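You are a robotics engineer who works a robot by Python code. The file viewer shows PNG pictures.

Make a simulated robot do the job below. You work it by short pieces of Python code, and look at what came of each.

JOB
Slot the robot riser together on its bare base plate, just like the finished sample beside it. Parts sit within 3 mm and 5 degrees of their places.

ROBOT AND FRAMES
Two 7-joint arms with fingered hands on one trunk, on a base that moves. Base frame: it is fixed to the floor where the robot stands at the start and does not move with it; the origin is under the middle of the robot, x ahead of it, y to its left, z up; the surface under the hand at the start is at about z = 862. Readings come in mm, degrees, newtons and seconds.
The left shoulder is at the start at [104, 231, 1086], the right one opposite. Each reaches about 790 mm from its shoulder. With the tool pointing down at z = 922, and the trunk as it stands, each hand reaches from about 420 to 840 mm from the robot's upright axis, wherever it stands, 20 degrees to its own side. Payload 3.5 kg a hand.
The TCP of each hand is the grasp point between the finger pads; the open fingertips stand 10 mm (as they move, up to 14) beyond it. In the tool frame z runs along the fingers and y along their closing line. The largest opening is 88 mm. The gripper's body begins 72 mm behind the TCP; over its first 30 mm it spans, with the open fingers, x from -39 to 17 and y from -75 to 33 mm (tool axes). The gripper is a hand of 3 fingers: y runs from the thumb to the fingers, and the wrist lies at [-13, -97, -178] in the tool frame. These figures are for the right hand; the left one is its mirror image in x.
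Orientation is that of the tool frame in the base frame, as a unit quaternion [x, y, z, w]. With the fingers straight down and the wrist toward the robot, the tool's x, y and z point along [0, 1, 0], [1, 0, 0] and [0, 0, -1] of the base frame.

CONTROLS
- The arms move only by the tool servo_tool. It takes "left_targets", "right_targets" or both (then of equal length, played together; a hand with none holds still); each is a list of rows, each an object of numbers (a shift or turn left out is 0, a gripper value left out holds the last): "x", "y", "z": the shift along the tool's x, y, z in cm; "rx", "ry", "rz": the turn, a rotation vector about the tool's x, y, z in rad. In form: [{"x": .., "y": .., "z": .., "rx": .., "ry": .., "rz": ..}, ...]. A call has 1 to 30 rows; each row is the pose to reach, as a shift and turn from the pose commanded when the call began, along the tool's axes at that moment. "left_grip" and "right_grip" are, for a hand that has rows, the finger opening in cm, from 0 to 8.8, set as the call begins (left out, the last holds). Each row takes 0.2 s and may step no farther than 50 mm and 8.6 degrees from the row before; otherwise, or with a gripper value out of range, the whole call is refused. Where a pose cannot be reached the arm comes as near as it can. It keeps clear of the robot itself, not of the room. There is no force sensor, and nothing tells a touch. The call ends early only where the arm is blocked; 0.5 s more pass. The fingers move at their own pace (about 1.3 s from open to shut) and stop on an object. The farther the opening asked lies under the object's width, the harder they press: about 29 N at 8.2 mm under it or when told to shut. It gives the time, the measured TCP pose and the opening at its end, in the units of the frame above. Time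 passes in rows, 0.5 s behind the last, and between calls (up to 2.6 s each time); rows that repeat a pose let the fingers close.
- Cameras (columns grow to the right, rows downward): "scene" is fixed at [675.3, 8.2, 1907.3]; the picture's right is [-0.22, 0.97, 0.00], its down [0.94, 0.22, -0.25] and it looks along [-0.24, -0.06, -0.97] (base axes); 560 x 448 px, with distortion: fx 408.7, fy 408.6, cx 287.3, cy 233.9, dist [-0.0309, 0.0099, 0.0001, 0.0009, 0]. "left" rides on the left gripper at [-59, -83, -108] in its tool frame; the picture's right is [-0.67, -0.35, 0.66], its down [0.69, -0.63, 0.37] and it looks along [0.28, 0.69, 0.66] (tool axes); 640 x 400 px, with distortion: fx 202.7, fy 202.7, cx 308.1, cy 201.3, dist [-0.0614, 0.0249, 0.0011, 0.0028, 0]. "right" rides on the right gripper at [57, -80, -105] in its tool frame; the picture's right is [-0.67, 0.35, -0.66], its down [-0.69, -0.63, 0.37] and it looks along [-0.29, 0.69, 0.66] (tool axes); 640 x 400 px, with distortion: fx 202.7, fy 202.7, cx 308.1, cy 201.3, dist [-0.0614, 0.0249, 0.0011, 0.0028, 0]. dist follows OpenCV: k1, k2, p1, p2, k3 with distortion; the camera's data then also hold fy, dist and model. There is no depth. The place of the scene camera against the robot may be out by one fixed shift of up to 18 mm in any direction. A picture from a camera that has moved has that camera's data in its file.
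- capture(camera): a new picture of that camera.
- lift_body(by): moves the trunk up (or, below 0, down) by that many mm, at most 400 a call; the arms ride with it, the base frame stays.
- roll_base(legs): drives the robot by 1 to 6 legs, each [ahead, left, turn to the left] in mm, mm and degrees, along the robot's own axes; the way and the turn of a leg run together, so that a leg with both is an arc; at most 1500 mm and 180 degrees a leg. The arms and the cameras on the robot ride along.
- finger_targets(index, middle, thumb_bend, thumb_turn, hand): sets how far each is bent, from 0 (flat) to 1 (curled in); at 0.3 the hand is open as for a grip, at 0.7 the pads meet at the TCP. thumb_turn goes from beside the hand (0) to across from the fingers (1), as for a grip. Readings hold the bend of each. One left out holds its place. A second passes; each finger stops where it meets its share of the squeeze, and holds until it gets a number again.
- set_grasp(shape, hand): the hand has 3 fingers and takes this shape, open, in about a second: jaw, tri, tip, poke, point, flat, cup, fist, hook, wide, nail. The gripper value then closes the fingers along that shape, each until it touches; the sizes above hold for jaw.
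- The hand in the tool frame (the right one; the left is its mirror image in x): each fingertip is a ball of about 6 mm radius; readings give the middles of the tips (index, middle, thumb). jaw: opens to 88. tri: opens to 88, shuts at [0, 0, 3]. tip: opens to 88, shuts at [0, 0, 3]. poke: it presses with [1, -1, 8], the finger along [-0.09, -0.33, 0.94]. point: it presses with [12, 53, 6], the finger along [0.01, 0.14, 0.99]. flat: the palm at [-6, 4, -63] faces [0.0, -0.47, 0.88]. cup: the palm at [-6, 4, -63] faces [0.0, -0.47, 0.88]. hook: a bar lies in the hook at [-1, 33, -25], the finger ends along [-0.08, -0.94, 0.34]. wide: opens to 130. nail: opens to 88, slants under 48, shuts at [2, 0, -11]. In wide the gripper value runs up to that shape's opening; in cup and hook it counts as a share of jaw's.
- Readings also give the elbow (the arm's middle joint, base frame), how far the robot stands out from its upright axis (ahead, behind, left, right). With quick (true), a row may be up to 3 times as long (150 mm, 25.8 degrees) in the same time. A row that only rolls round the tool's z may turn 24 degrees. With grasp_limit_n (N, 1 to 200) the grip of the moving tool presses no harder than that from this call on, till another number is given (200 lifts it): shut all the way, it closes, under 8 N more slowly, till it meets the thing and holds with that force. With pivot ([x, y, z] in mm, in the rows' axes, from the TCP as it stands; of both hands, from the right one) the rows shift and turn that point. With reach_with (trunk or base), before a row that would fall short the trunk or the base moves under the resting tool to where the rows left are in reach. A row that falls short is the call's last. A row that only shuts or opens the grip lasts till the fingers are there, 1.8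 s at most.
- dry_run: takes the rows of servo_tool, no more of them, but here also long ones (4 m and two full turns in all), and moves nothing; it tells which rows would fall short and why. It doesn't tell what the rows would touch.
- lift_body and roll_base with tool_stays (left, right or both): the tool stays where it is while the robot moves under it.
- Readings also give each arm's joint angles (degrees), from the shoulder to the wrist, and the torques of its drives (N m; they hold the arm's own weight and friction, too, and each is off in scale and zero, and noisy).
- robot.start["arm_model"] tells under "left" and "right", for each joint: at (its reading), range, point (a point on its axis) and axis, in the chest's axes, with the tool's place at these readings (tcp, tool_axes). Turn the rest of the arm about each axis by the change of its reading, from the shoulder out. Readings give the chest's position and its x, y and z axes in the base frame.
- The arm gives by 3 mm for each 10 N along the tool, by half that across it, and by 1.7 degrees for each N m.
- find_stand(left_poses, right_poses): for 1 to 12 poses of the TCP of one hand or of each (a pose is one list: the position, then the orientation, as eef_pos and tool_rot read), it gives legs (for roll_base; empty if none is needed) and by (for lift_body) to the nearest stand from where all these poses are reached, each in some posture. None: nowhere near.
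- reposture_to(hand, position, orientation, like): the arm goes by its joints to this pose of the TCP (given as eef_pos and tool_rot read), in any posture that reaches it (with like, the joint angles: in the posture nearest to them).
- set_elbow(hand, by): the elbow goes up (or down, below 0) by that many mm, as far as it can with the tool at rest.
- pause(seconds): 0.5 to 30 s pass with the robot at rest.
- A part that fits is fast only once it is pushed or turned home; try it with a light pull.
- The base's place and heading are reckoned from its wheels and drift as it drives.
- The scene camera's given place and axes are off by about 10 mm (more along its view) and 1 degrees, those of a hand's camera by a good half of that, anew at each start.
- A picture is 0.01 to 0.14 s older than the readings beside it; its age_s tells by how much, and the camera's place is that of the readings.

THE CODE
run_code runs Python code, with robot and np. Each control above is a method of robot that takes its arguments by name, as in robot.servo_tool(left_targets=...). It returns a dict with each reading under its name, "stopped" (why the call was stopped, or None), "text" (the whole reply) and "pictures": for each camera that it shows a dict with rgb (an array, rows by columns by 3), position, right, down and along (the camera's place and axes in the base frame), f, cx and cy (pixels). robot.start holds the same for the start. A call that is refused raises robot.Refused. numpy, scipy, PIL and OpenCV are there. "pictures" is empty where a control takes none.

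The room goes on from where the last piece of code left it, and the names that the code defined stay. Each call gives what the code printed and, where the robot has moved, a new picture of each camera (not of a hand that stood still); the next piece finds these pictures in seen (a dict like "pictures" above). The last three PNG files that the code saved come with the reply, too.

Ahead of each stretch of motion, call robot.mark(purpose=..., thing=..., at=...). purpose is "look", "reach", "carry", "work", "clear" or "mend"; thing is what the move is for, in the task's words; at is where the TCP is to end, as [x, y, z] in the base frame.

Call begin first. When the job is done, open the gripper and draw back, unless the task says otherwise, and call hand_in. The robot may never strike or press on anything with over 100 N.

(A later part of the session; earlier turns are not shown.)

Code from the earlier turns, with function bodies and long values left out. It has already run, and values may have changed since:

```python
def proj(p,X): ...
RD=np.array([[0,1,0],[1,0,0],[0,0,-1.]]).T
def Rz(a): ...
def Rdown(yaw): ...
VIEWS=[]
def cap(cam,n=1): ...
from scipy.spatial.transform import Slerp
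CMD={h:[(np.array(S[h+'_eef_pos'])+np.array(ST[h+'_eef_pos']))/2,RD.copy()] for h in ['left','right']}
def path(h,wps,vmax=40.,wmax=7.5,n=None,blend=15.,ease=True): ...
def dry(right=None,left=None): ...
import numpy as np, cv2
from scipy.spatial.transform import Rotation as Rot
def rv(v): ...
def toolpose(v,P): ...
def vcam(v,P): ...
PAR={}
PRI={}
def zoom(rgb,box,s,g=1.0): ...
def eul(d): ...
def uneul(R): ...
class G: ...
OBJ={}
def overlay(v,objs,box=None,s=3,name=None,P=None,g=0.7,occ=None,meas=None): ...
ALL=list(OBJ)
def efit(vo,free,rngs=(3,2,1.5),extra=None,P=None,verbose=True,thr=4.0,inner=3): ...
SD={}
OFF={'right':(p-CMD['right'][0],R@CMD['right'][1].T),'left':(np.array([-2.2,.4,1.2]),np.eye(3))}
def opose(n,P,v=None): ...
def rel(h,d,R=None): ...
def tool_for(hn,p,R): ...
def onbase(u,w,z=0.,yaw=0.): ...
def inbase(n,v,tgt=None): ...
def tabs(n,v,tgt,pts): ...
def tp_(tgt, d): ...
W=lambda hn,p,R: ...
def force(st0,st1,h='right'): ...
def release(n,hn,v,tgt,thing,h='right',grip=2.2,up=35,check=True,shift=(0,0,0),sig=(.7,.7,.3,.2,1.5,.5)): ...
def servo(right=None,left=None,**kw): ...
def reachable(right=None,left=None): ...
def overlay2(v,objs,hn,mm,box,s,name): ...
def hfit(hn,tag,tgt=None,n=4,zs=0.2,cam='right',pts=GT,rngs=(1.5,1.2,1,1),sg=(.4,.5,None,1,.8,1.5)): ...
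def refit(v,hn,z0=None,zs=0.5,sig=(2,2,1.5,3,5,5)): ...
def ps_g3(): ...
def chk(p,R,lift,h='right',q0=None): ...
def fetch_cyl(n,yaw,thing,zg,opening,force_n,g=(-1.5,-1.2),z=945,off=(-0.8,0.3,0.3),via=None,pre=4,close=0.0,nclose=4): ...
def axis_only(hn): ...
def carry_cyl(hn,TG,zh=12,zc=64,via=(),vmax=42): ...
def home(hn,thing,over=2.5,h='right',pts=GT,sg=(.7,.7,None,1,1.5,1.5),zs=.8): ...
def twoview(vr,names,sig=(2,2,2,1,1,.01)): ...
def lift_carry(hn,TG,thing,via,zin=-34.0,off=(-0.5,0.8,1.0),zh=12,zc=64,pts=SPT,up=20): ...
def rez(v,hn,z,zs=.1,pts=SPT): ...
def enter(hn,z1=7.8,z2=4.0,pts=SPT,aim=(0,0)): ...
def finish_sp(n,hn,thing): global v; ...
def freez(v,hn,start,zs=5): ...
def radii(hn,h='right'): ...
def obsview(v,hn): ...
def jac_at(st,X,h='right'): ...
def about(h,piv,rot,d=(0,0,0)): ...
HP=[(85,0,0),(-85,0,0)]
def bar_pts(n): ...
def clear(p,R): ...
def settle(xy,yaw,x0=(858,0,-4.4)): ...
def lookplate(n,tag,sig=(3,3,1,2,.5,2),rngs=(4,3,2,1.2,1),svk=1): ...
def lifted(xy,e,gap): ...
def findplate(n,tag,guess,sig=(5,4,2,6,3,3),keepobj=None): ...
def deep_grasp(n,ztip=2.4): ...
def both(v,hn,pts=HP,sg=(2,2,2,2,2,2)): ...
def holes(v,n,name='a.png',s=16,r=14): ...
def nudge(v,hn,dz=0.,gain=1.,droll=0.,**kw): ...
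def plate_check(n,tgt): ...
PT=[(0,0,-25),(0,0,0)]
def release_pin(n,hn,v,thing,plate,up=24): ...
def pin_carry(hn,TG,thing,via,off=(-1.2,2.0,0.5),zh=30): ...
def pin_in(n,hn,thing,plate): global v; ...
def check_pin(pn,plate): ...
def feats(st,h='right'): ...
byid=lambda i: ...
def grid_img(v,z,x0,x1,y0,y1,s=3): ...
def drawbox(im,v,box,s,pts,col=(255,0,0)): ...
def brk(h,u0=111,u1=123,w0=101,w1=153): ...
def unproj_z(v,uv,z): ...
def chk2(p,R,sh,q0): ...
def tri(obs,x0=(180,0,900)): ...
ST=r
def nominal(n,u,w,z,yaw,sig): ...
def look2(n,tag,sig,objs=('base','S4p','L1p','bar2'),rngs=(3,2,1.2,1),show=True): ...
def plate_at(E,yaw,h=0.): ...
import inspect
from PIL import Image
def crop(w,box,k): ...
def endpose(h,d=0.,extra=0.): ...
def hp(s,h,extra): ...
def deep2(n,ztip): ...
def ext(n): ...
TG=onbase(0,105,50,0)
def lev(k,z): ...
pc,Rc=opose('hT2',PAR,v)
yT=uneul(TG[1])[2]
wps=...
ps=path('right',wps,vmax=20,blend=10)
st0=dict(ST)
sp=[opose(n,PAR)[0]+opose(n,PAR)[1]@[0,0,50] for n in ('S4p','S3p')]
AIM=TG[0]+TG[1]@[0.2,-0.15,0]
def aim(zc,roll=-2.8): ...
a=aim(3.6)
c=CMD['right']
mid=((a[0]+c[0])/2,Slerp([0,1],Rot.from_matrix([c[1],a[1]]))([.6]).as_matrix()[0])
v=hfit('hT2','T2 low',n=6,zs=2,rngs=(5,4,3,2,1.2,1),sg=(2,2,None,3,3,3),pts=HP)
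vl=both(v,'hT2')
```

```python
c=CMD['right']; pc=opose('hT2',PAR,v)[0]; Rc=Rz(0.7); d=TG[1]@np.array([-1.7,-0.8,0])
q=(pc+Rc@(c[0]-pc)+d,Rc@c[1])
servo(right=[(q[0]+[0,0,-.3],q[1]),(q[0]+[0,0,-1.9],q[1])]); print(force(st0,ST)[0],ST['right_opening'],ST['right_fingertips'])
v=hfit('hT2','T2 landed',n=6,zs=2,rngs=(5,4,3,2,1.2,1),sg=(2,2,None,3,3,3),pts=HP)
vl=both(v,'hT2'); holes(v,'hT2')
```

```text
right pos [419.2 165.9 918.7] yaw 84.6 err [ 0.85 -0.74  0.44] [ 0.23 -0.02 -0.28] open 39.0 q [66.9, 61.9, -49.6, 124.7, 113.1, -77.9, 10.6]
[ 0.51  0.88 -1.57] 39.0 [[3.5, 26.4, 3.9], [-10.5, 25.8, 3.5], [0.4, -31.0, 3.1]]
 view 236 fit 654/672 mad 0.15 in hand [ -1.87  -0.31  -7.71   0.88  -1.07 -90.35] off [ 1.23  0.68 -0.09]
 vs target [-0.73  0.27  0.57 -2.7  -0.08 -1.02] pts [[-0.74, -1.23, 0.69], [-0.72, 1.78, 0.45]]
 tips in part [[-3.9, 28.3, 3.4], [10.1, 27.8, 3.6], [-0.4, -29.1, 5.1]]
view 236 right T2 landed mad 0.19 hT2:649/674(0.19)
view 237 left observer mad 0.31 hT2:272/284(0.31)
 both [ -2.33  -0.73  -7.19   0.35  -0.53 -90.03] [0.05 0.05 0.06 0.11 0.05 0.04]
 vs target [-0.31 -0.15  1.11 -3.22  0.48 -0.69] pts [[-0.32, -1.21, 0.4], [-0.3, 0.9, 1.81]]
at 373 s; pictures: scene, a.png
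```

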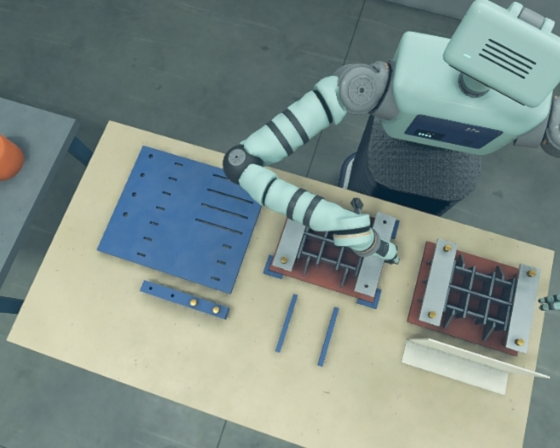

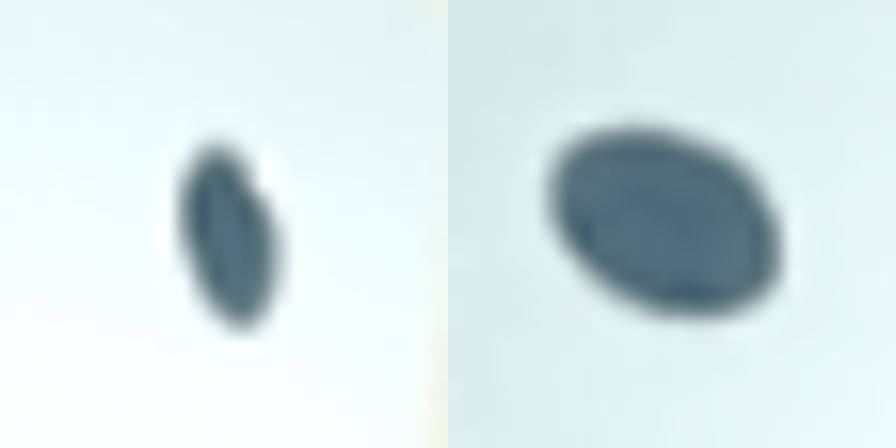

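```python
robot.mark(purpose='carry',thing='second top plate',at=(CMD['right'][0]+OFF['right'][0]).tolist())
c=CMD['right']; pc=opose('hT2',PAR,v)[0]; Rc=Rz(1.0); d=TG[1]@np.array([0.6,-0.2,-0.7])
q=(pc+Rc@(c[0]-pc)+d,Rc@c[1])
servo(right=[q,q],grasp_limit_n=6); print(force(st0,ST)[0],ST['right_opening'],ST['right_fingertips'])
v=hfit('hT2','T2 nudged',n=6,zs=2,rngs=(5,4,3,2,1.2,1),sg=(2,2,None,3,3,3),pts=HP)
vl=both(v,'hT2'); holes(v,'hT2')
```

```text
right pos [419.6 166.  918.2] yaw 85.6 err [ 0.7  -0.36  0.64] [ 0.35  0.01 -0.36] open 43.2 q [66.9, 61.6, -49.6, 124.2, 113.9, -78.2, 9.3]
[ 0.24  0.85 -1.28] 43.2 [[5.1, 25.4, 5.3], [-9.1, 25.7, 3.6], [0.4, -31.9, 3.2]]
 view 238 fit 655/675 mad 0.13 in hand [ -2.5   -0.24  -7.81   1.24  -1.54 -90.33] off [1.06 1.04 0.1 ]
 vs target [-0.4  -0.24  0.01 -2.36 -0.45 -0.  ] pts [[-0.4, -0.22, 0.67], [-0.4, -0.27, -0.66]]
 tips in part [[-5.4, 27.9, 2.1], [8.8, 28.3, 3.4], [-0.3, -29.3, 5.3]]
view 238 right T2 nudged mad 0.16 hT2:654/676(0.16)
view 239 left observer mad 0.26 hT2:273/284(0.26)
 both [ -2.86  -0.56  -7.4    0.83  -1.13 -90.1 ] [0.05 0.05 0.05 0.11 0.05 0.04]
 vs target [-0.07 -0.57  0.43 -2.77 -0.03  0.23] pts [[-0.07, -0.23, 0.47], [-0.07, -0.92, 0.39]]
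at 374 s; pictures: scene, right, a.png
```

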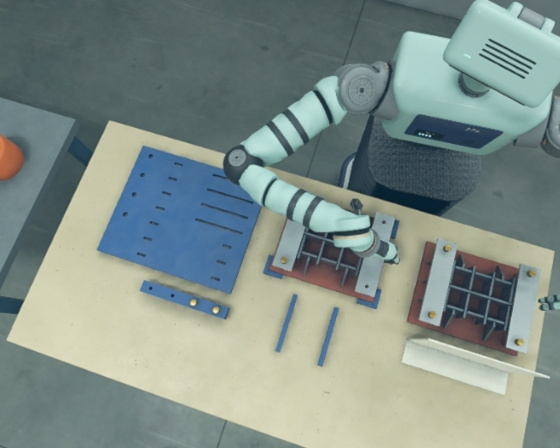

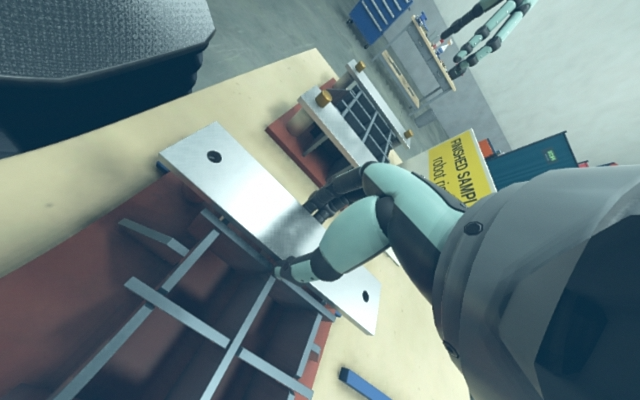

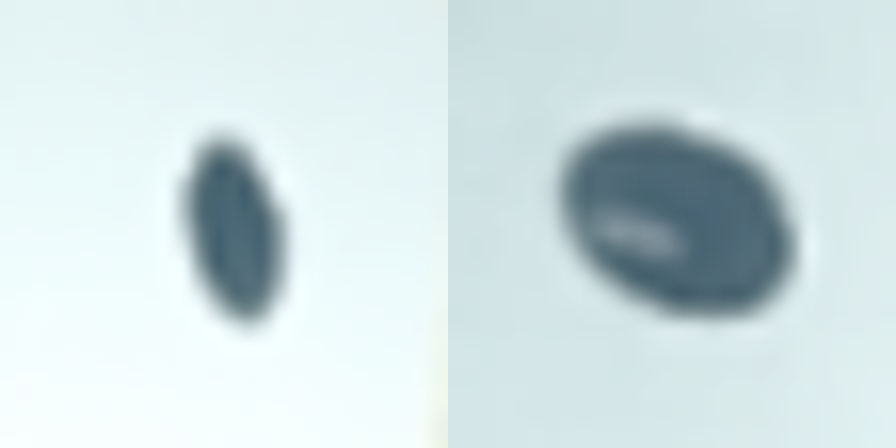

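```python
v=release('T2','hT2',v,TG,'second top plate',grip=5.8,up=30,check=False)
print(ALL[-3:]); v=plate_check('T2p',TG)
overlay(v,v['objs'],(0,0,460,400),3,'b.png',occ=v['objs'])
```

```text
374.9 [[5.1, 35.0, 3.5], [-8.9, 35.5, 3.3], [-0.8, -36.6, 3.4]]
['P4p', 'P3p', 'T2p']
view 240 right check T2p mad 0.15 T2p:586/602(0.15)
 right only [-0.03 -0.23 -0.37 -0.03 -0.05  0.43] [[-0.03, 0.41, -0.29], [-0.03, -0.87, -0.45]]
view 240 right check T2p mad 0.17 T2p:585/602(0.17)
view 241 left observer mad 0.18 T2p:274/284(0.18)
 both [ 0.02 -0.32 -0.19 -0.04  0.04  0.48] [[0.02, 0.4, -0.25], [0.02, -1.03, -0.13]]
at 375 s; pictures: scene, right, a.png, b.png
```

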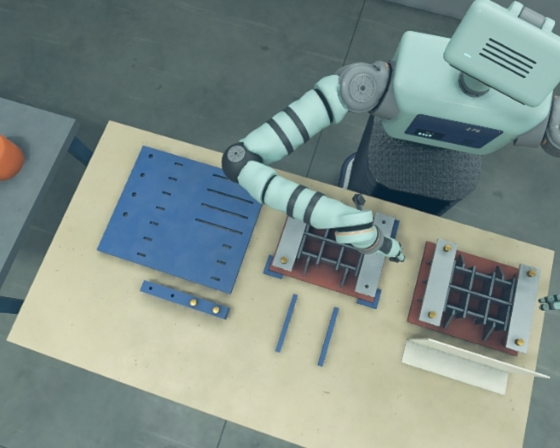

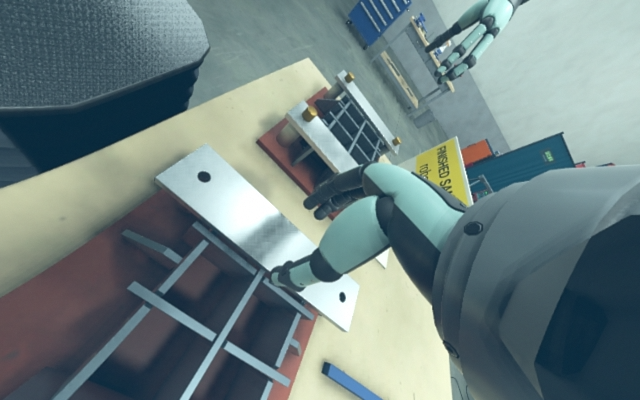

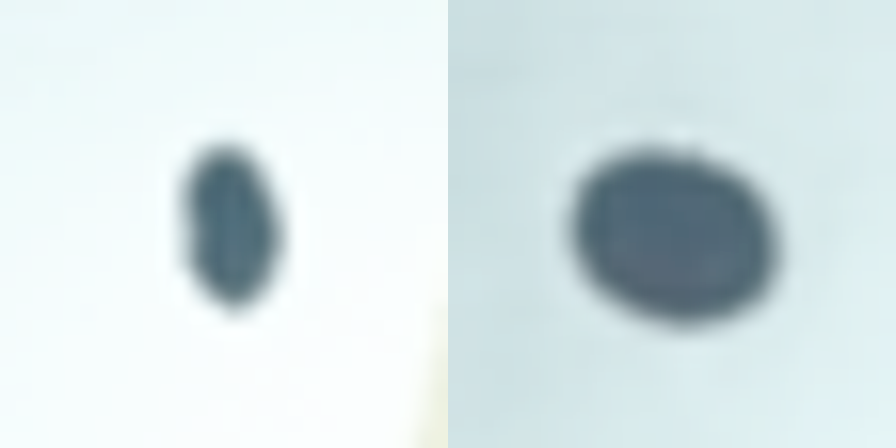

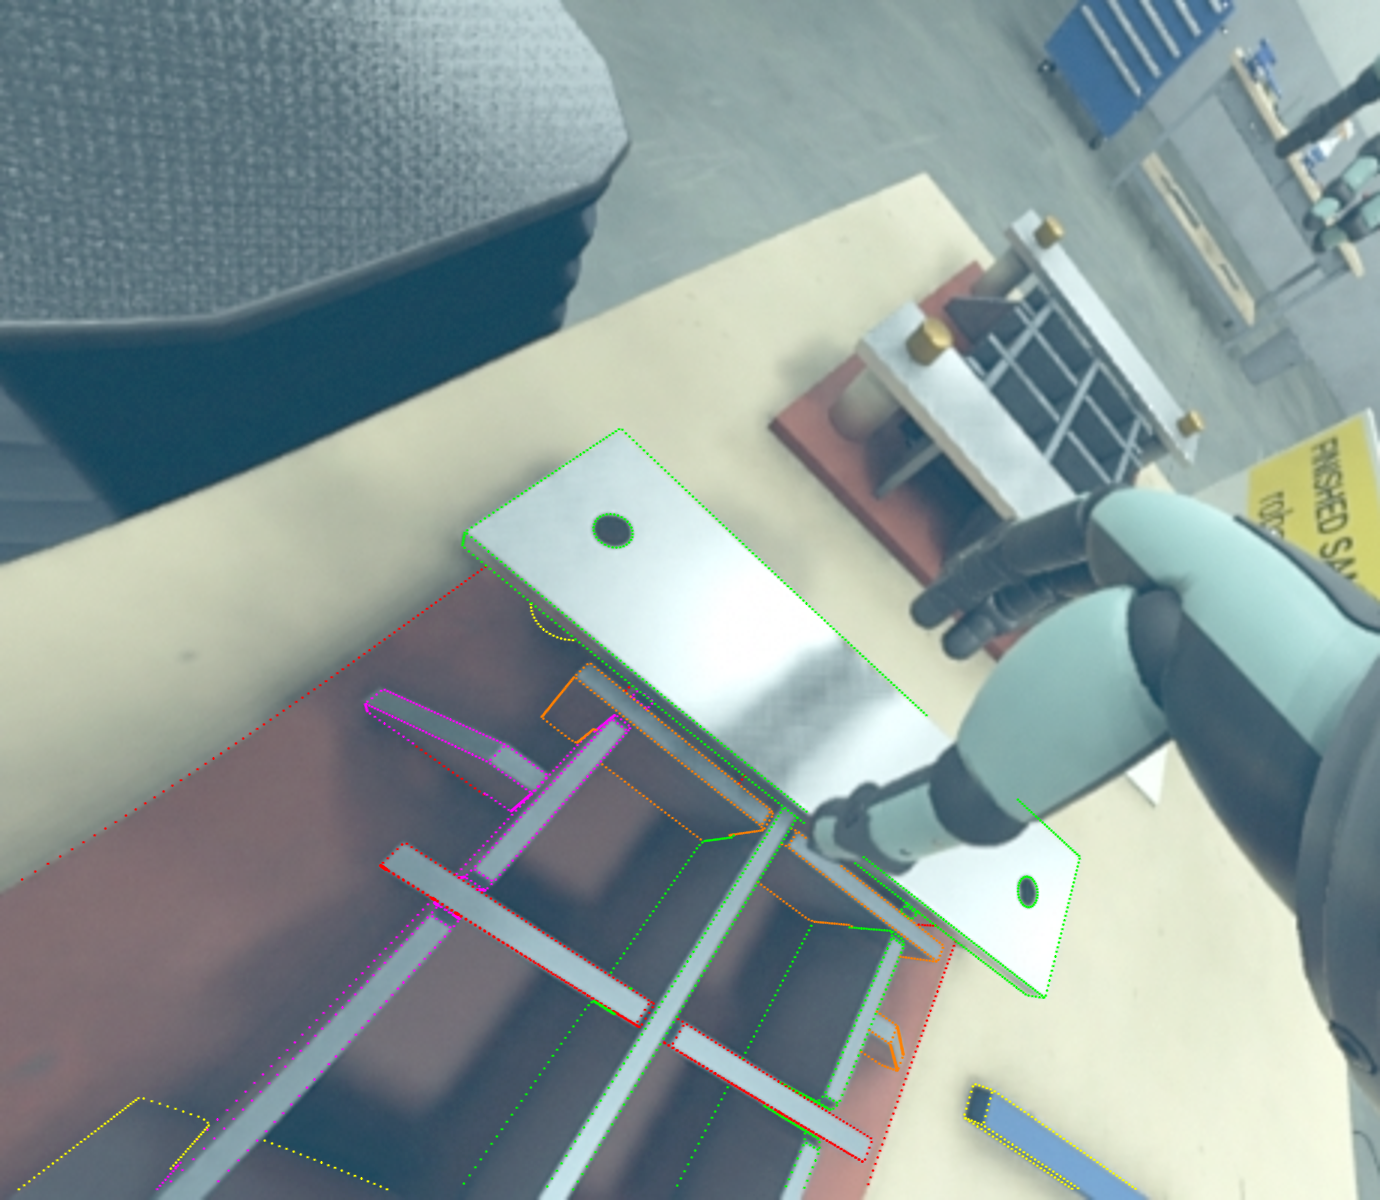

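```python
for i in range(197,213):
    w=VIEWS[i]
    if w['cam']!='right': continue
    s=w['st']; p,R=toolpose(w,PAR)
    print(i,w['tag'],s['clock'],'p',p.round(1),'cmd',w['cmd'][0].round(1),'yaw',round(uneul(R@RD.T)[2]),'op',s['right_opening'],s['right_bend'],s['right_fingertips'],w.get('held',('',''))[1])
print(PAR['P1'],PAR['P2'],PAR['hold'],PAR['P4p'],PAR['P3p'])
for n in ('P1','P2'):
    for yaw in (0,15,25,35,45):
        print(n,yaw,end=' '); r=reachable([(opose(n,PAR)[0]+[0,0,60],Rdown(yaw)),(opose(n,PAR)[0]+[0,0,10],Rdown(yaw))]); print(r)
```

```text
197 pregrasp P4 305.4 p [ 629.6 -370.5  893.7] cmd [ 630.5 -370.8  894.8] yaw 35 op 30.7 [0.57, 0.56, 0.56, 1.0] [[5.0, 21.4, 2.2], [-9.4, 21.0, 2.5], [-0.1, -20.8, 2.7]] 
198 grasped P4 306.9 p [ 629.9 -369.7  890.9] cmd [ 630.4 -370.7  891.8] yaw 35 op 10.2 [0.68, 0.68, 0.63, 1.0] [[4.6, 8.0, 3.0], [-8.5, 9.1, 2.9], [-0.7, -14.8, 3.6]] 
199 P4 lifted 308.8 p [ 609.7 -331.   949.4] cmd [ 610.4 -330.7  949.8] yaw 36 op 9.1 [0.69, 0.68, 0.64, 1.0] [[4.6, 8.0, 3.0], [-9.1, 8.2, 3.4], [0.6, -12.6, 2.5]] [ -1.55  -2.45 -10.99   1.79  -0.84   0.  ]
200 P4 hover 311.1 p [487.1 -52.4 958.2] cmd [488.6 -54.4 957.9] yaw 45 op 8.1 [0.69, 0.68, 0.64, 1.0] [[6.0, 7.8, 3.2], [-9.1, 8.2, 3.4], [0.6, -12.6, 2.5]] [ -1.96  -2.26 -10.97   1.95  -0.35   0.  ]
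202 P4 enter 312.3 p [489.5 -53.3 942.1] cmd [489.9 -54.7 941.5] yaw 46 op 8.0 [0.69, 0.68, 0.64, 1.0] [[5.5, 7.1, 3.3], [-9.5, 8.6, 2.8], [0.4, -13.0, 3.7]] [ -1.94  -2.09 -10.87   3.69  -2.95   0.  ]
203 P4 home 313.4 p [488.3 -52.8 928.6] cmd [489.1 -54.4 926.2] yaw 46 op 8.1 [0.69, 0.68, 0.64, 1.0] [[5.5, 7.1, 3.3], [-9.4, 7.1, 3.4], [0.4, -13.0, 3.7]] [ -1.63  -2.12 -10.54   2.99  -4.11  -0.  ]
205 check P4p 314.7 p [488.6 -52.9 951. ] cmd [489.1 -54.4 950.2] yaw 46 op 27.2 [0.58, 0.58, 0.57, 1.0] [[5.1, 20.1, 2.6], [-9.4, 20.0, 3.1], [0.0, -21.4, 3.3]] 
207 pregrasp P3 317.1 p [ 632.7 -310.6  895.6] cmd [ 634.  -310.7  895.4] yaw 60 op 29.1 [0.57, 0.57, 0.57, 1.0] [[5.4, 20.4, 3.0], [-9.1, 21.4, 3.4], [0.0, -21.4, 3.3]] 
208 grasped P3 318.6 p [ 633.6 -309.6  891.2] cmd [ 634.2 -310.3  890.6] yaw 60 op 9.7 [0.69, 0.67, 0.64, 1.0] [[6.0, 7.1, 3.0], [-8.5, 10.3, 2.4], [0.0, -14.8, 3.0]] 
209 hP3 hover 322.3 p [316.6 -42.2 960.3] cmd [317.8 -43.7 958.4] yaw 111 op 9.0 [0.7, 0.69, 0.64, 1.0] [[4.8, 6.3, 3.0], [-9.1, 7.9, 2.1], [-0.2, -12.5, 1.8]] [ -1.71  -3.09 -11.16   2.3   -0.14  -0.  ]
211 P3 enter 323.5 p [315.8 -41.2 940.9] cmd [316.7 -43.5 940.2] yaw 111 op 7.7 [0.71, 0.71, 0.65, 1.0] [[5.0, 4.2, 2.7], [-8.3, 5.5, 1.0], [-0.1, -6.6, 0.7]] [ -1.76  -3.13 -11.17   2.92   0.29  -0.  ]
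212 check P3p 325.8 p [315.8 -42.2 959.9] cmd [316.4 -44.1 958. ] yaw 111 op 0.0 [0.71, 0.72, 0.7, 1.0] [[3.4, 1.1, 3.2], [-9.7, 0.7, 2.0], [-2.3, -4.6, 2.1]] 
[ 642.14 -189.49  879.95   -0.     -0.01   -0.  ] [ 637.26 -249.26  879.97   -0.01   -0.02   -0.  ] [ 634.66 -279.2   879.8     0.     -0.     -4.71] [488.47 -51.71 917.95  -0.34  -0.21   0.  ] [318.89 -36.83 918.09  -0.53   0.23  -0.  ]
P1 0 True
P1 15 True
P1 25 True
P1 35 True
P1 45 True
P2 0 True
P2 15 True
P2 25 True
P2 35 True
P2 45 True
at 375 s; pictures: scene
```

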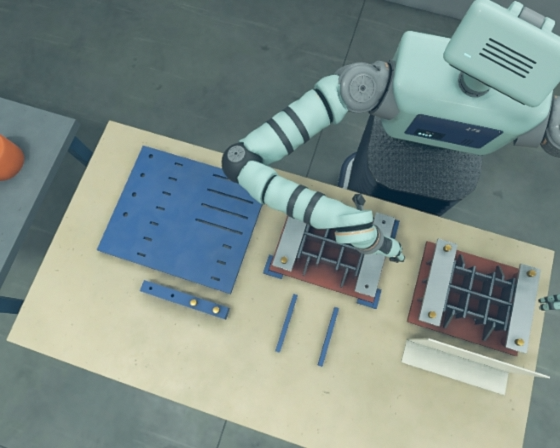

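```python
v=fetch_cyl('P1',40,'pin',10.3,3.0,8.5,z=950,nclose=5,g=(-1.8,-1.8),off=(0.3,0.3,0.3))
print(toolpose(v,PAR)[0],ST['right_joint angles'])
Image.fromarray(zoom(v['fim'].clip(0,255).astype(np.uint8) if 'fim' in v else v['pic']['rgb'],(250,200,340,290),10,.8)).save('a.png')
```

```text
13
right pos [ 641.2 -189.7  893.2] yaw 39.9 err [-0.87 -2.45 -0.75] [ 0.3   0.11 -0.05] open 29.3 q [60.9, 67.6, -37.2, 54.0, 125.6, -79.1, -26.9]
view 242 right pregrasp P1 mad 0.12 
 tool [ 641.65 -188.12  892.58] yaw 39.99 dv [ 0.79  0.43 -0.71 -0.1   0.02  0.01] | tool-cmd [-0.41 -0.86 -1.38] [ 0.13  0.11 -0.01]
 pregrasp error [-0.71 -1.16  2.32]
380.2 5.5 [[5.4, 6.2, 4.3], [-9.2, 7.2, 4.1], [0.3, -15.9, 2.8]] [0.69, 0.68, 0.63, 1.0]
view 243 right grasped P1 mad 0.16 
 tool [ 642.33 -185.59  890.96] yaw 40.42 dv [ 0.9   1.03 -0.35  0.04  0.26  0.41] | tool-cmd [-0.45  0.5  -0.67] [0.3  0.43 0.41]
 moved [-0.95 -0.52 -0.22  1.48 -1.55 -0.  ]
 in hand [ -3.71  -2.7  -11.22   1.31  -1.88 -40.41]
 tips in part [[2.5, 12.7, 6.6], [12.7, 2.3, 6.7], [-10.9, -5.4, 8.9]]
[ 642.33 -185.59  890.96] [60.9, 67.3, -37.2, 54.0, 125.3, -78.7, -26.9]
at 380 s; pictures: scene, right, a.png
```

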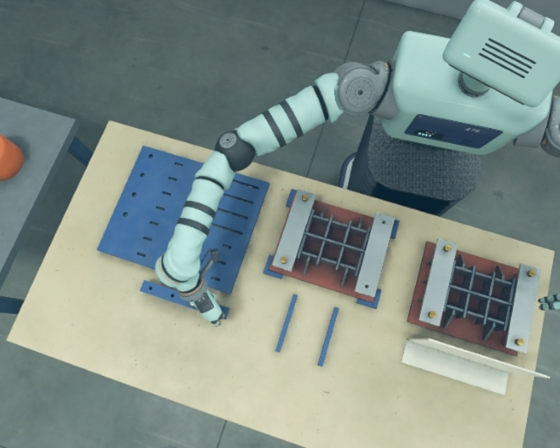

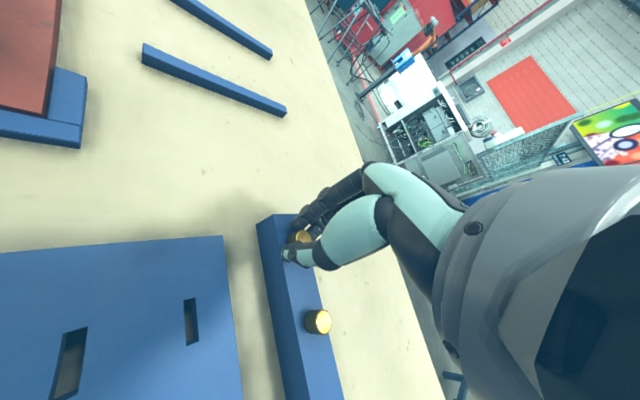

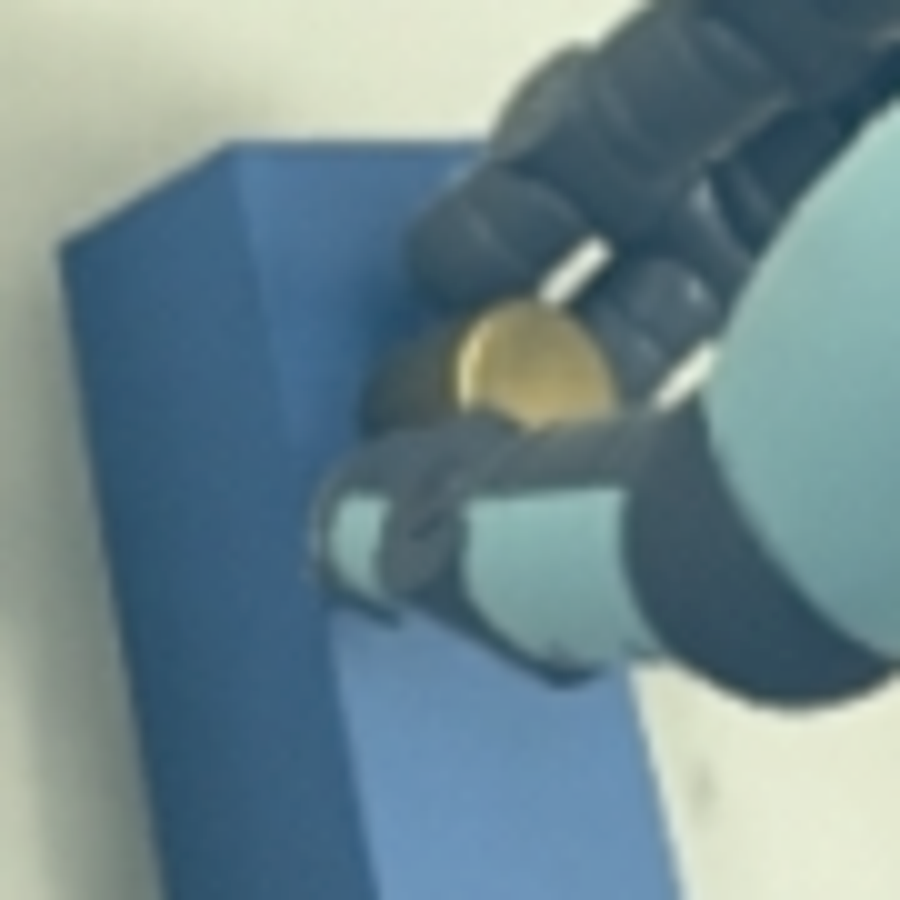

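```python
TG=onbase(-84.8,104.3,58,0); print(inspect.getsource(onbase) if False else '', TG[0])
import copy
def pin_carry2(hn,TG,yaw,thing,via,off=(0.3,1.0,0.5),zh=30,relax=(0,0,0)):
    zin=PAR[hn[1:]][2]-toolpose(VIEWS[-1],PAR)[0][2]; axis_only(hn); PAR[hn]=np.array([-1.8,-2.2,zin,1.5,-0.5,0.]); print('zin',zin)
    c=CMD['right']; OFF['right']=(np.array(off),np.eye(3)); up=W(hn,*tp_(TG,[0,0,38,0,0,0])); d=(via[0][0] if via else up[0])-c[0]; d[2]=0; d/=np.linalg.norm(d)
    rl=np.array(relax,float); ps=[rel('right',rl+[0,0,z]) for z in(1,5,14)]; keep=CMD['right']; CMD['right']=list(ps[-1])
    ps+=path('right',[(c[0]+rl+[0,0,42],c[1]),(c[0]+d*35+[0,0,64],c[1])]+via+[up,W(hn,*tp_(TG,[0,0,zh,0,0,0]))],vmax=42,blend=8); CMD['right']=keep
    for q in ps: print(q[0].round().tolist(),round(uneul(q[1]@RD.T)[2]),end='; ')
    print(len(ps)); return ps
TG=(TG[0],Rz(112))
c=CMD['right']; rl=Rz(40)@[-1.2,-0.4,0]
via=[(np.array([572,120,967.]),Rdown(68)),(np.array([530,192,968.]),Rdown(82)),(np.array([385,200,968.]),Rdown(106))]
ps=pin_carry2('hP1',TG,112,'pin',via,relax=rl)
print(reachable(ps+[W('hP1',*tp_(TG,[0,0,-3,0,0,0]))]))
dry(right=ps+[W('hP1',*tp_(TG,[0,0,-3,0,0,0]))])
```

```text
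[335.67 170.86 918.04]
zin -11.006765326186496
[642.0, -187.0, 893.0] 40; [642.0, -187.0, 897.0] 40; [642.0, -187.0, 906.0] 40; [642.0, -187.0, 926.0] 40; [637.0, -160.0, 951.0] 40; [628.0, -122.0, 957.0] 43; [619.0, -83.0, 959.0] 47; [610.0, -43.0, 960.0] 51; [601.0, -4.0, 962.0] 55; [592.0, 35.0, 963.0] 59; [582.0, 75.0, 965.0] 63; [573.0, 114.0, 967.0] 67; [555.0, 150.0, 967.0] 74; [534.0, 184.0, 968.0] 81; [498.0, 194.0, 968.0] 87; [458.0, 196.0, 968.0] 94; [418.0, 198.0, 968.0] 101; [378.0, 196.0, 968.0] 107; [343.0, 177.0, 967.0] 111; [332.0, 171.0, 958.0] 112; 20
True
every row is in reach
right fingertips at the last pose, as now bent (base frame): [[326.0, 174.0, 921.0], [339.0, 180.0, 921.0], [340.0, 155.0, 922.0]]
at 380 s; pictures: scene
```

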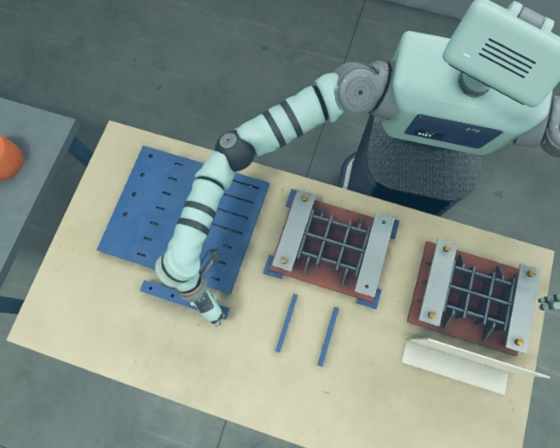

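```python
def pin_hover(hn):
    print(ST['right_opening'],ST['right_fingertips'],ST['right_bend'])
    v=hfit(hn,hn+' hover',n=8,zs=1.0,rngs=(3,2.5,2,1.2,1),sg=(2,2,None,4,4,.01),pts=PT); print(radii(hn))
    vl=obsview(v,hn); q=proj(vcam(vl,PAR),TG[0]+[0,0,20])[0].round().astype(int); box=(q[0]-22,q[1]-22,q[0]+22,q[1]+22)
    overlay2(v,v['objs'],hn,v['mm'],(255,210,325,285),11,'b.png')
    if min(box)>=0 and box[2]<=640 and box[3]<=400: Image.fromarray(np.hstack([zoom(vl['fim'].clip(0,255).astype(np.uint8),box,14,.7),overlay(vl,[hn],box,14,occ=vl['objs'])])).save('a.png')
    return v,vl
robot.mark(purpose='carry',thing='pin',at=tool_for('hP1',*TG)[0].tolist())
servo(right=ps)
v,vl=pin_hover('hP1')
```

```text
right pos [333.8 172.8 957.3] yaw 111.7 err [ 1.45  2.12 -1.17] [ 0.42  0.16 -0.32] open 2.9 q [68.0, 63.0, -44.3, 135.1, 130.6, -82.9, -5.5]
2.9 [[5.5, 3.9, 3.6], [-8.6, 8.0, 3.1], [-0.8, -13.5, 2.7]] [0.68, 0.69, 0.65, 1.0]
 view 244 fit 32/53 mad 0.35 in hand [ -0.97  -4.88 -10.76  -3.13 -10.06  -0.  ] off [ 1.8   2.32 -0.93]
 vs target [ 1.5  -4.57 28.88 -4.72 -9.77 -0.3 ] pts [[5.74, -6.62, 4.32], [1.5, -4.57, 28.88]]
 tips in part [[6.1, 10.0, 6.7], [10.1, -4.1, 5.8], [-10.9, 3.6, 10.3]]
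(array([11.7, 10.9, 11.5]), array([ 6.7,  5.8, 10.3]))
at 385 s; pictures: scene, right, b.png, a.png
```

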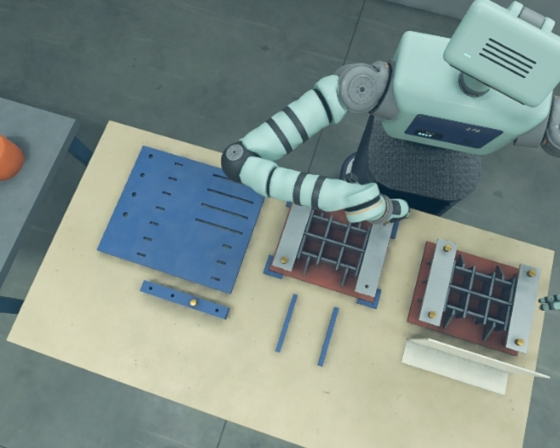

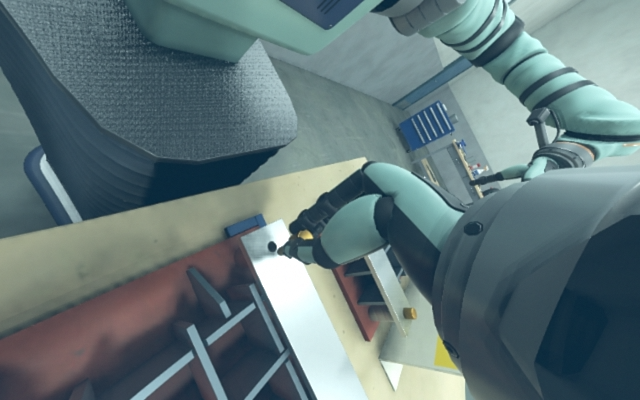

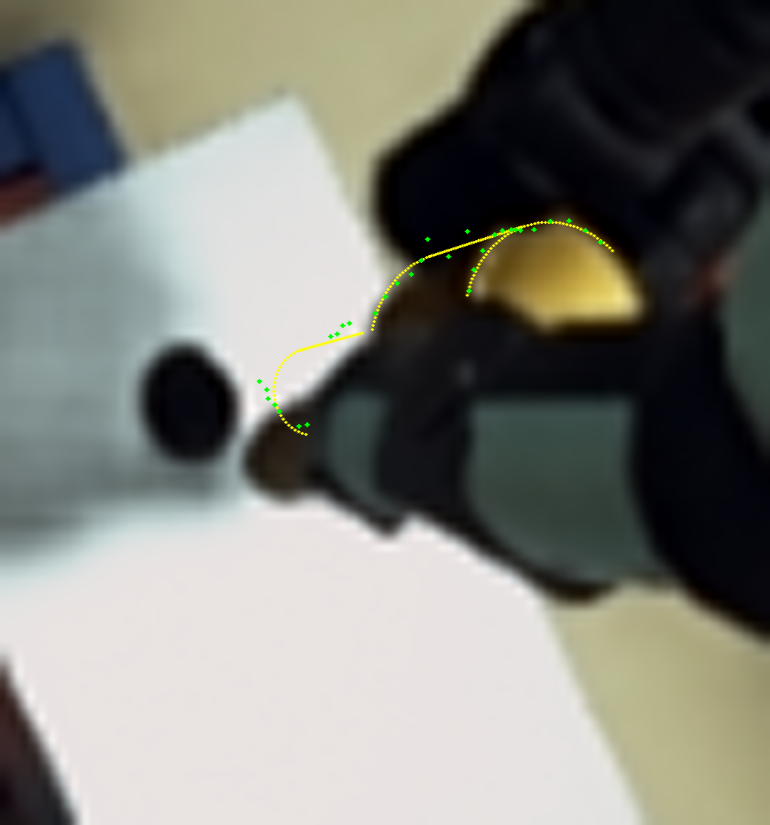

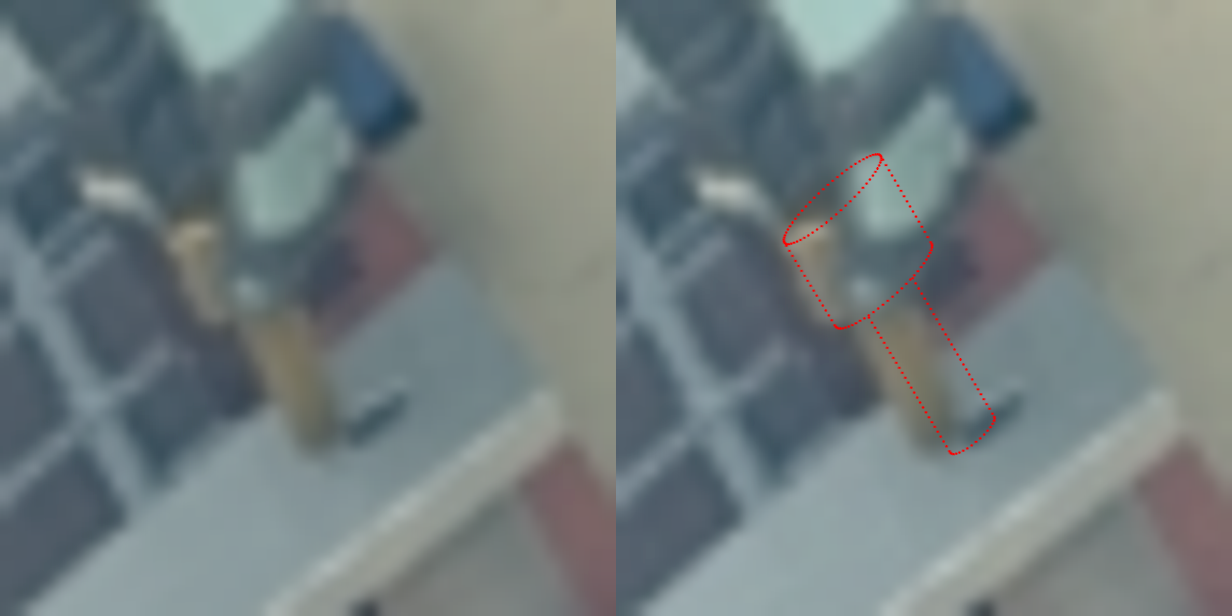

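```python
from scipy.optimize import least_squares
q=proj(vcam(vl,PAR),TG[0]+[0,0,20])[0].round().astype(int); box=(q[0]-22,q[1]-22,q[0]+22,q[1]+22)
a=np.array([255+285/11-.5,210+458/11-.5]); b=np.array([box[0]+318/14-.5,box[1]+440/14-.5])
r=least_squares(lambda X:np.r_[proj(vcam(v,PAR),X)[0]-a,proj(vcam(vl,PAR),X)[0]-b],TG[0]+[5,0,3]); tip=r.x; print(tip,tip-TG[0],r.fun)
pt,Rt=toolpose(v,PAR); F=Rt@RD.T; print('tip in hand',F.T@(tip-pt))
th=F.T@(tip-pt); head=np.array([-2.0,-2.2,-3.5]); ax=(head-th)/np.linalg.norm(head-th); print('len',np.linalg.norm(head-th),ax)
PAR['hP1']=np.r_[th+ax*25,np.degrees(-np.arcsin(ax[1])),np.degrees(np.arctan2(ax[0],ax[2])),0]; print(PAR['hP1'], eul(PAR['hP1'][3:])[:,2])
PRI['hP1']=(PAR['hP1'].copy(),np.array([2,2,2,5,5,.01]))
M=efit([(v,['hP1'],v['objs']),(vl,['hP1'],vl['objs'])],['hP1'],rngs=(1.5,1.2,1,1),thr=2.5,verbose=2); print(PAR['hP1'],SD['hP1'],inbase('hP1',v,TG),tabs('hP1',v,TG,PT)); print(radii('hP1'))
overlay(v,['hP1','T2p'],(255,210,325,285),11,'b.png',occ=v['objs'])
Image.fromarray(np.hstack([zoom(vl['fim'].clip(0,255).astype(np.uint8),box,14,.7),overlay(vl,['hP1','T2p'],box,14,occ=vl['objs'])])).save('a.png')
print(force(VIEWS[243]['st'],ST)[0])
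```

```text
[342.93 172.84 922.61] [7.26 1.99 4.57] [ 0.1   0.2   0.43 -0.18]
tip in hand [ -3.21  -7.12 -35.15]
len 32.056073490670165 [0.04 0.15 0.99]
[ -2.27  -3.28 -10.47  -8.83   2.19   0.  ] [0.04 0.15 0.99]
view 244 right hP1 hover mad 0.14 hP1:44/57(0.14)
view 245 left observer mad 0.25 hP1:75/85(0.25)
[ -2.58  -3.33 -11.04  -8.99   1.37  -0.  ] [0.17 0.15 0.19 0.41 0.41 0.01] [ -0.1   -3.01  28.57 -10.58   1.66  -0.27] [[-0.85 -7.6   4.  ]
 [-0.1  -3.01 28.57]]
(array([ 9.8, 12.2, 11.2]), array([8.9, 7.3, 8.4]))
[-0.98  8.88 -5.18]
at 385 s; pictures: b.png, a.png
```

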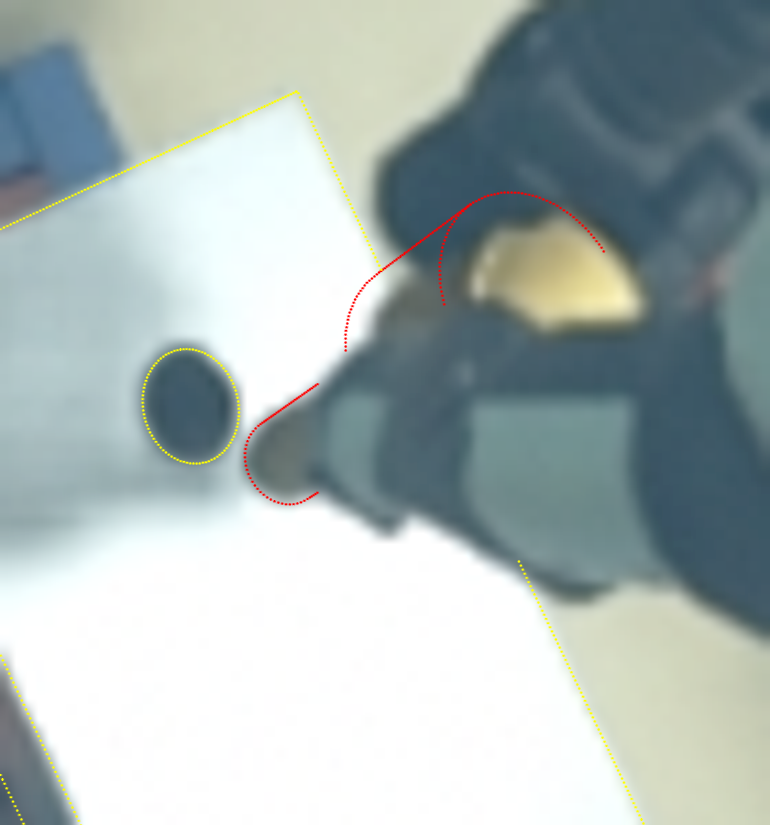

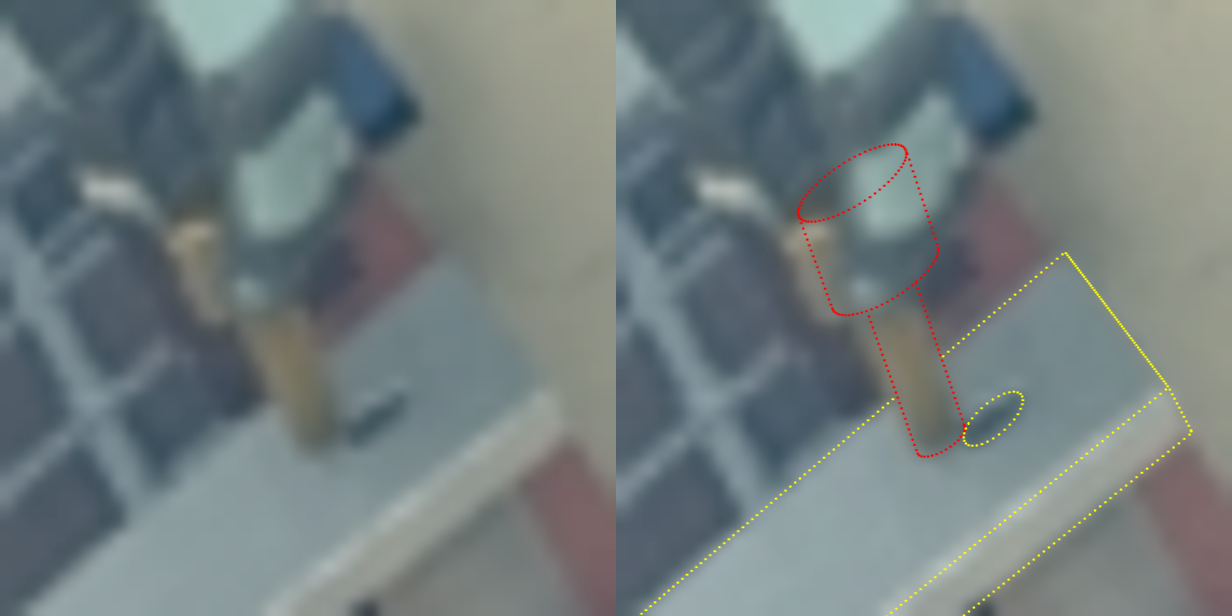

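```python
print(OBJ['hP1'],PT)
ht=np.array([255+558/11-.5,210+296/11-.5])
tp=np.array(ST['right_fingertips'])
def res(x):
    PAR['hP1']=np.r_[x,0]; p,R=opose('hP1',PAR,v); r=[]
    r+=list((proj(vcam(v,PAR),p+R@[0,0,-24.3])[0]-a)/.4); r+=list((proj(vcam(vl,PAR),p+R@[0,0,-24.3])[0]-b)/.6); r+=list((proj(vcam(v,PAR),p+R@[0,0,13.5])[0]-ht)/.4)
    rr=radii('hP1')[0]; r+=list((rr-rr.mean())/.7); r+=[(x[2]+11.2)/1.5]; return np.array(r)
r=least_squares(res,PAR['hP1'][:5]); res(r.x); print(PAR['hP1'],r.fun.round(1))
PRI['hP1']=(PAR['hP1'].copy(),np.array([1,1,1,2,2,.01]))
M=efit([(v,['hP1'],v['objs']),(vl,['hP1'],vl['objs'])],['hP1'],rngs=(1.2,1,1),thr=2.5,verbose=2); print(PAR['hP1'],SD['hP1'],inbase('hP1',v,TG),tabs('hP1',v,TG,PT)); print(radii('hP1'))
overlay(v,['hP1','T2p'],(255,210,325,285),11,'b.png',occ=v['objs'])
Image.fromarray(np.hstack([zoom(vl['fim'].clip(0,255).astype(np.uint8),box,14,.7),overlay(vl,['hP1','T2p'],box,14,occ=vl['objs'])])).save('a.png')
im,_=cap('right',1),None
print(robot.capture(camera='right')['right_fingertips'] if False else '')
```

```text
('pin', 'tool') [(0, 0, -25), (0, 0, 0)]
[ -1.68  -4.43 -11.1   -6.21   3.43   0.  ] [ 0.1  0.3  0.8 -0.3 -0.  -0.  -1.1 -1.   2.   0.1]
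view 244 right hP1 hover mad 0.09 hP1:45/52(0.09)
view 245 left observer mad 0.33 hP1:77/85(0.33)
[ -2.74  -5.01 -10.87  -4.49   0.93   0.  ] [0.16 0.11 0.19 0.3  0.36 0.01] [-0.27 -4.69 28.78 -6.08  1.22 -0.29] [[-0.81 -7.33  3.93]
 [-0.27 -4.69 28.78]]
(array([11.8, 11.4, 11.5]), array([8.2, 7.6, 8.3]))
at 385 s; pictures: b.png, a.png
```

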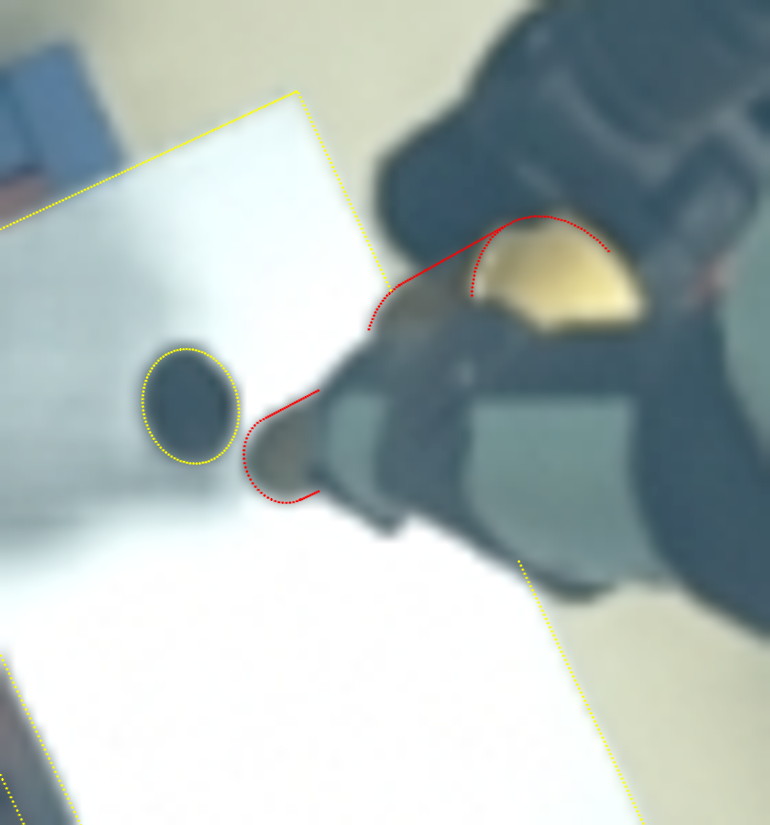

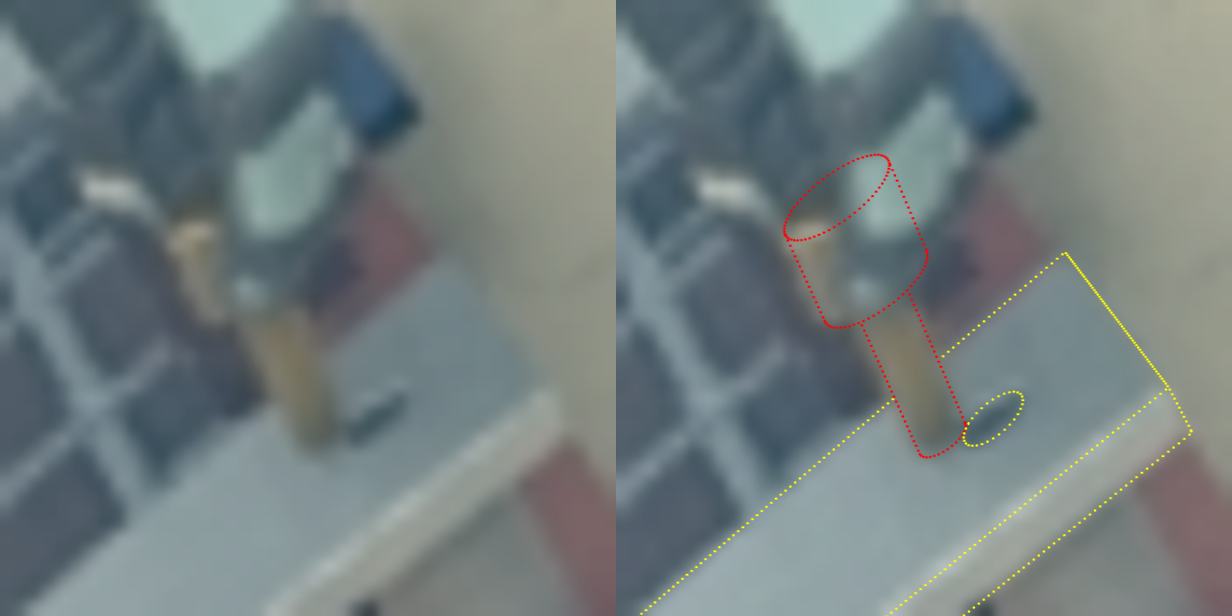

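```python
q=W('hP1',*tp_(TG,[0,0,28,0,0,0])); c=CMD['right']; mid=((q[0]+c[0])/2+[0,0,.7],Slerp([0,1],Rot.from_matrix([c[1],q[1]]))([.5]).as_matrix()[0])
print(q[0]-c[0],reachable([mid,q,W('hP1',*tp_(TG,[0,0,-3,0,0,0]))]))
robot.mark(purpose='carry',thing='pin',at=tool_for('hP1',*TG)[0].tolist())
servo(right=[mid,q]); st0=dict(ST)
def pin_look(hn,tag,zs=.5,sg=(1,1,None,2,2,.01)):
    print(ST['right_opening'],ST['right_fingertips'],ST['right_bend'])
    v=hfit(hn,hn+' '+tag,n=8,zs=zs,rngs=(2,1.5,1.2,1),sg=sg,pts=PT); print(radii(hn))
    vl=obsview(v,hn); q=proj(vcam(vl,PAR),TG[0]+[0,0,15])[0].round().astype(int); box=(q[0]-22,q[1]-22,q[0]+22,q[1]+22)
    PRI[hn]=(PAR[hn].copy(),np.array([1,1,1,2,2,.01]))
    efit([(v,[hn],v['objs']),(vl,[hn],vl['objs'])],[hn],rngs=(1.2,1,1),thr=2.5,verbose=2); print(' both',PAR[hn],inbase(hn,v,TG),tabs(hn,v,TG,PT).round(2).tolist(),radii(hn))
    overlay(v,[hn,'T2p'],(255,210,325,285),11,'b.png',occ=v['objs'])
    Image.fromarray(np.hstack([zoom(vl['fim'].clip(0,255).astype(np.uint8),box,14,.7),overlay(vl,[hn,'T2p'],box,14,occ=vl['objs'])])).save('a.png'); return v,vl
v,vl=pin_look('hP1','over hole')
```

```text
[-3.28 -1.32 -0.23] True
right pos [329.7 169.2 957.7] yaw 112.1 err [ 0.63 -0.16 -0.54] [ 0.18 -0.02 -0.21] open 6.0 q [69.2, 62.4, -46.2, 131.9, 136.7, -85.0, -5.7]
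6.0 [[4.8, 4.7, 3.9], [-8.6, 8.0, 3.1], [0.7, -14.6, 3.2]] [0.7, 0.69, 0.64, 1.0]
 view 246 fit 41/48 mad 0.15 in hand [ -2.74  -4.79 -10.79  -2.09   1.87   0.  ] off [ 1.33  1.86 -0.81]
 vs target [-0.28  0.74 28.24  2.08  1.17  0.24] pts [[-0.8, 1.64, 3.27], [-0.28, 0.74, 28.24]]
 tips in part [[7.2, 9.3, 7.5], [10.5, -4.1, 7.9], [-12.1, 5.2, 7.4]]
(array([11.8, 11.3, 13.2]), array([7.5, 7.9, 7.4]))
view 246 right hP1 over hole mad 0.15 hP1:39/48(0.15)
view 247 left observer mad 0.42 hP1:70/84(0.42)
 both [ -3.02  -4.67 -10.43  -2.16   1.87   0.  ] [-0.56  0.83 28.61  2.01  1.17  0.24] [[-1.08, 1.7, 3.63], [-0.56, 0.83, 28.61]] (array([11.9, 11.6, 12.9]), array([7.1, 7.5, 7. ]))
at 386 s; pictures: scene, right, b.png, a.png
```

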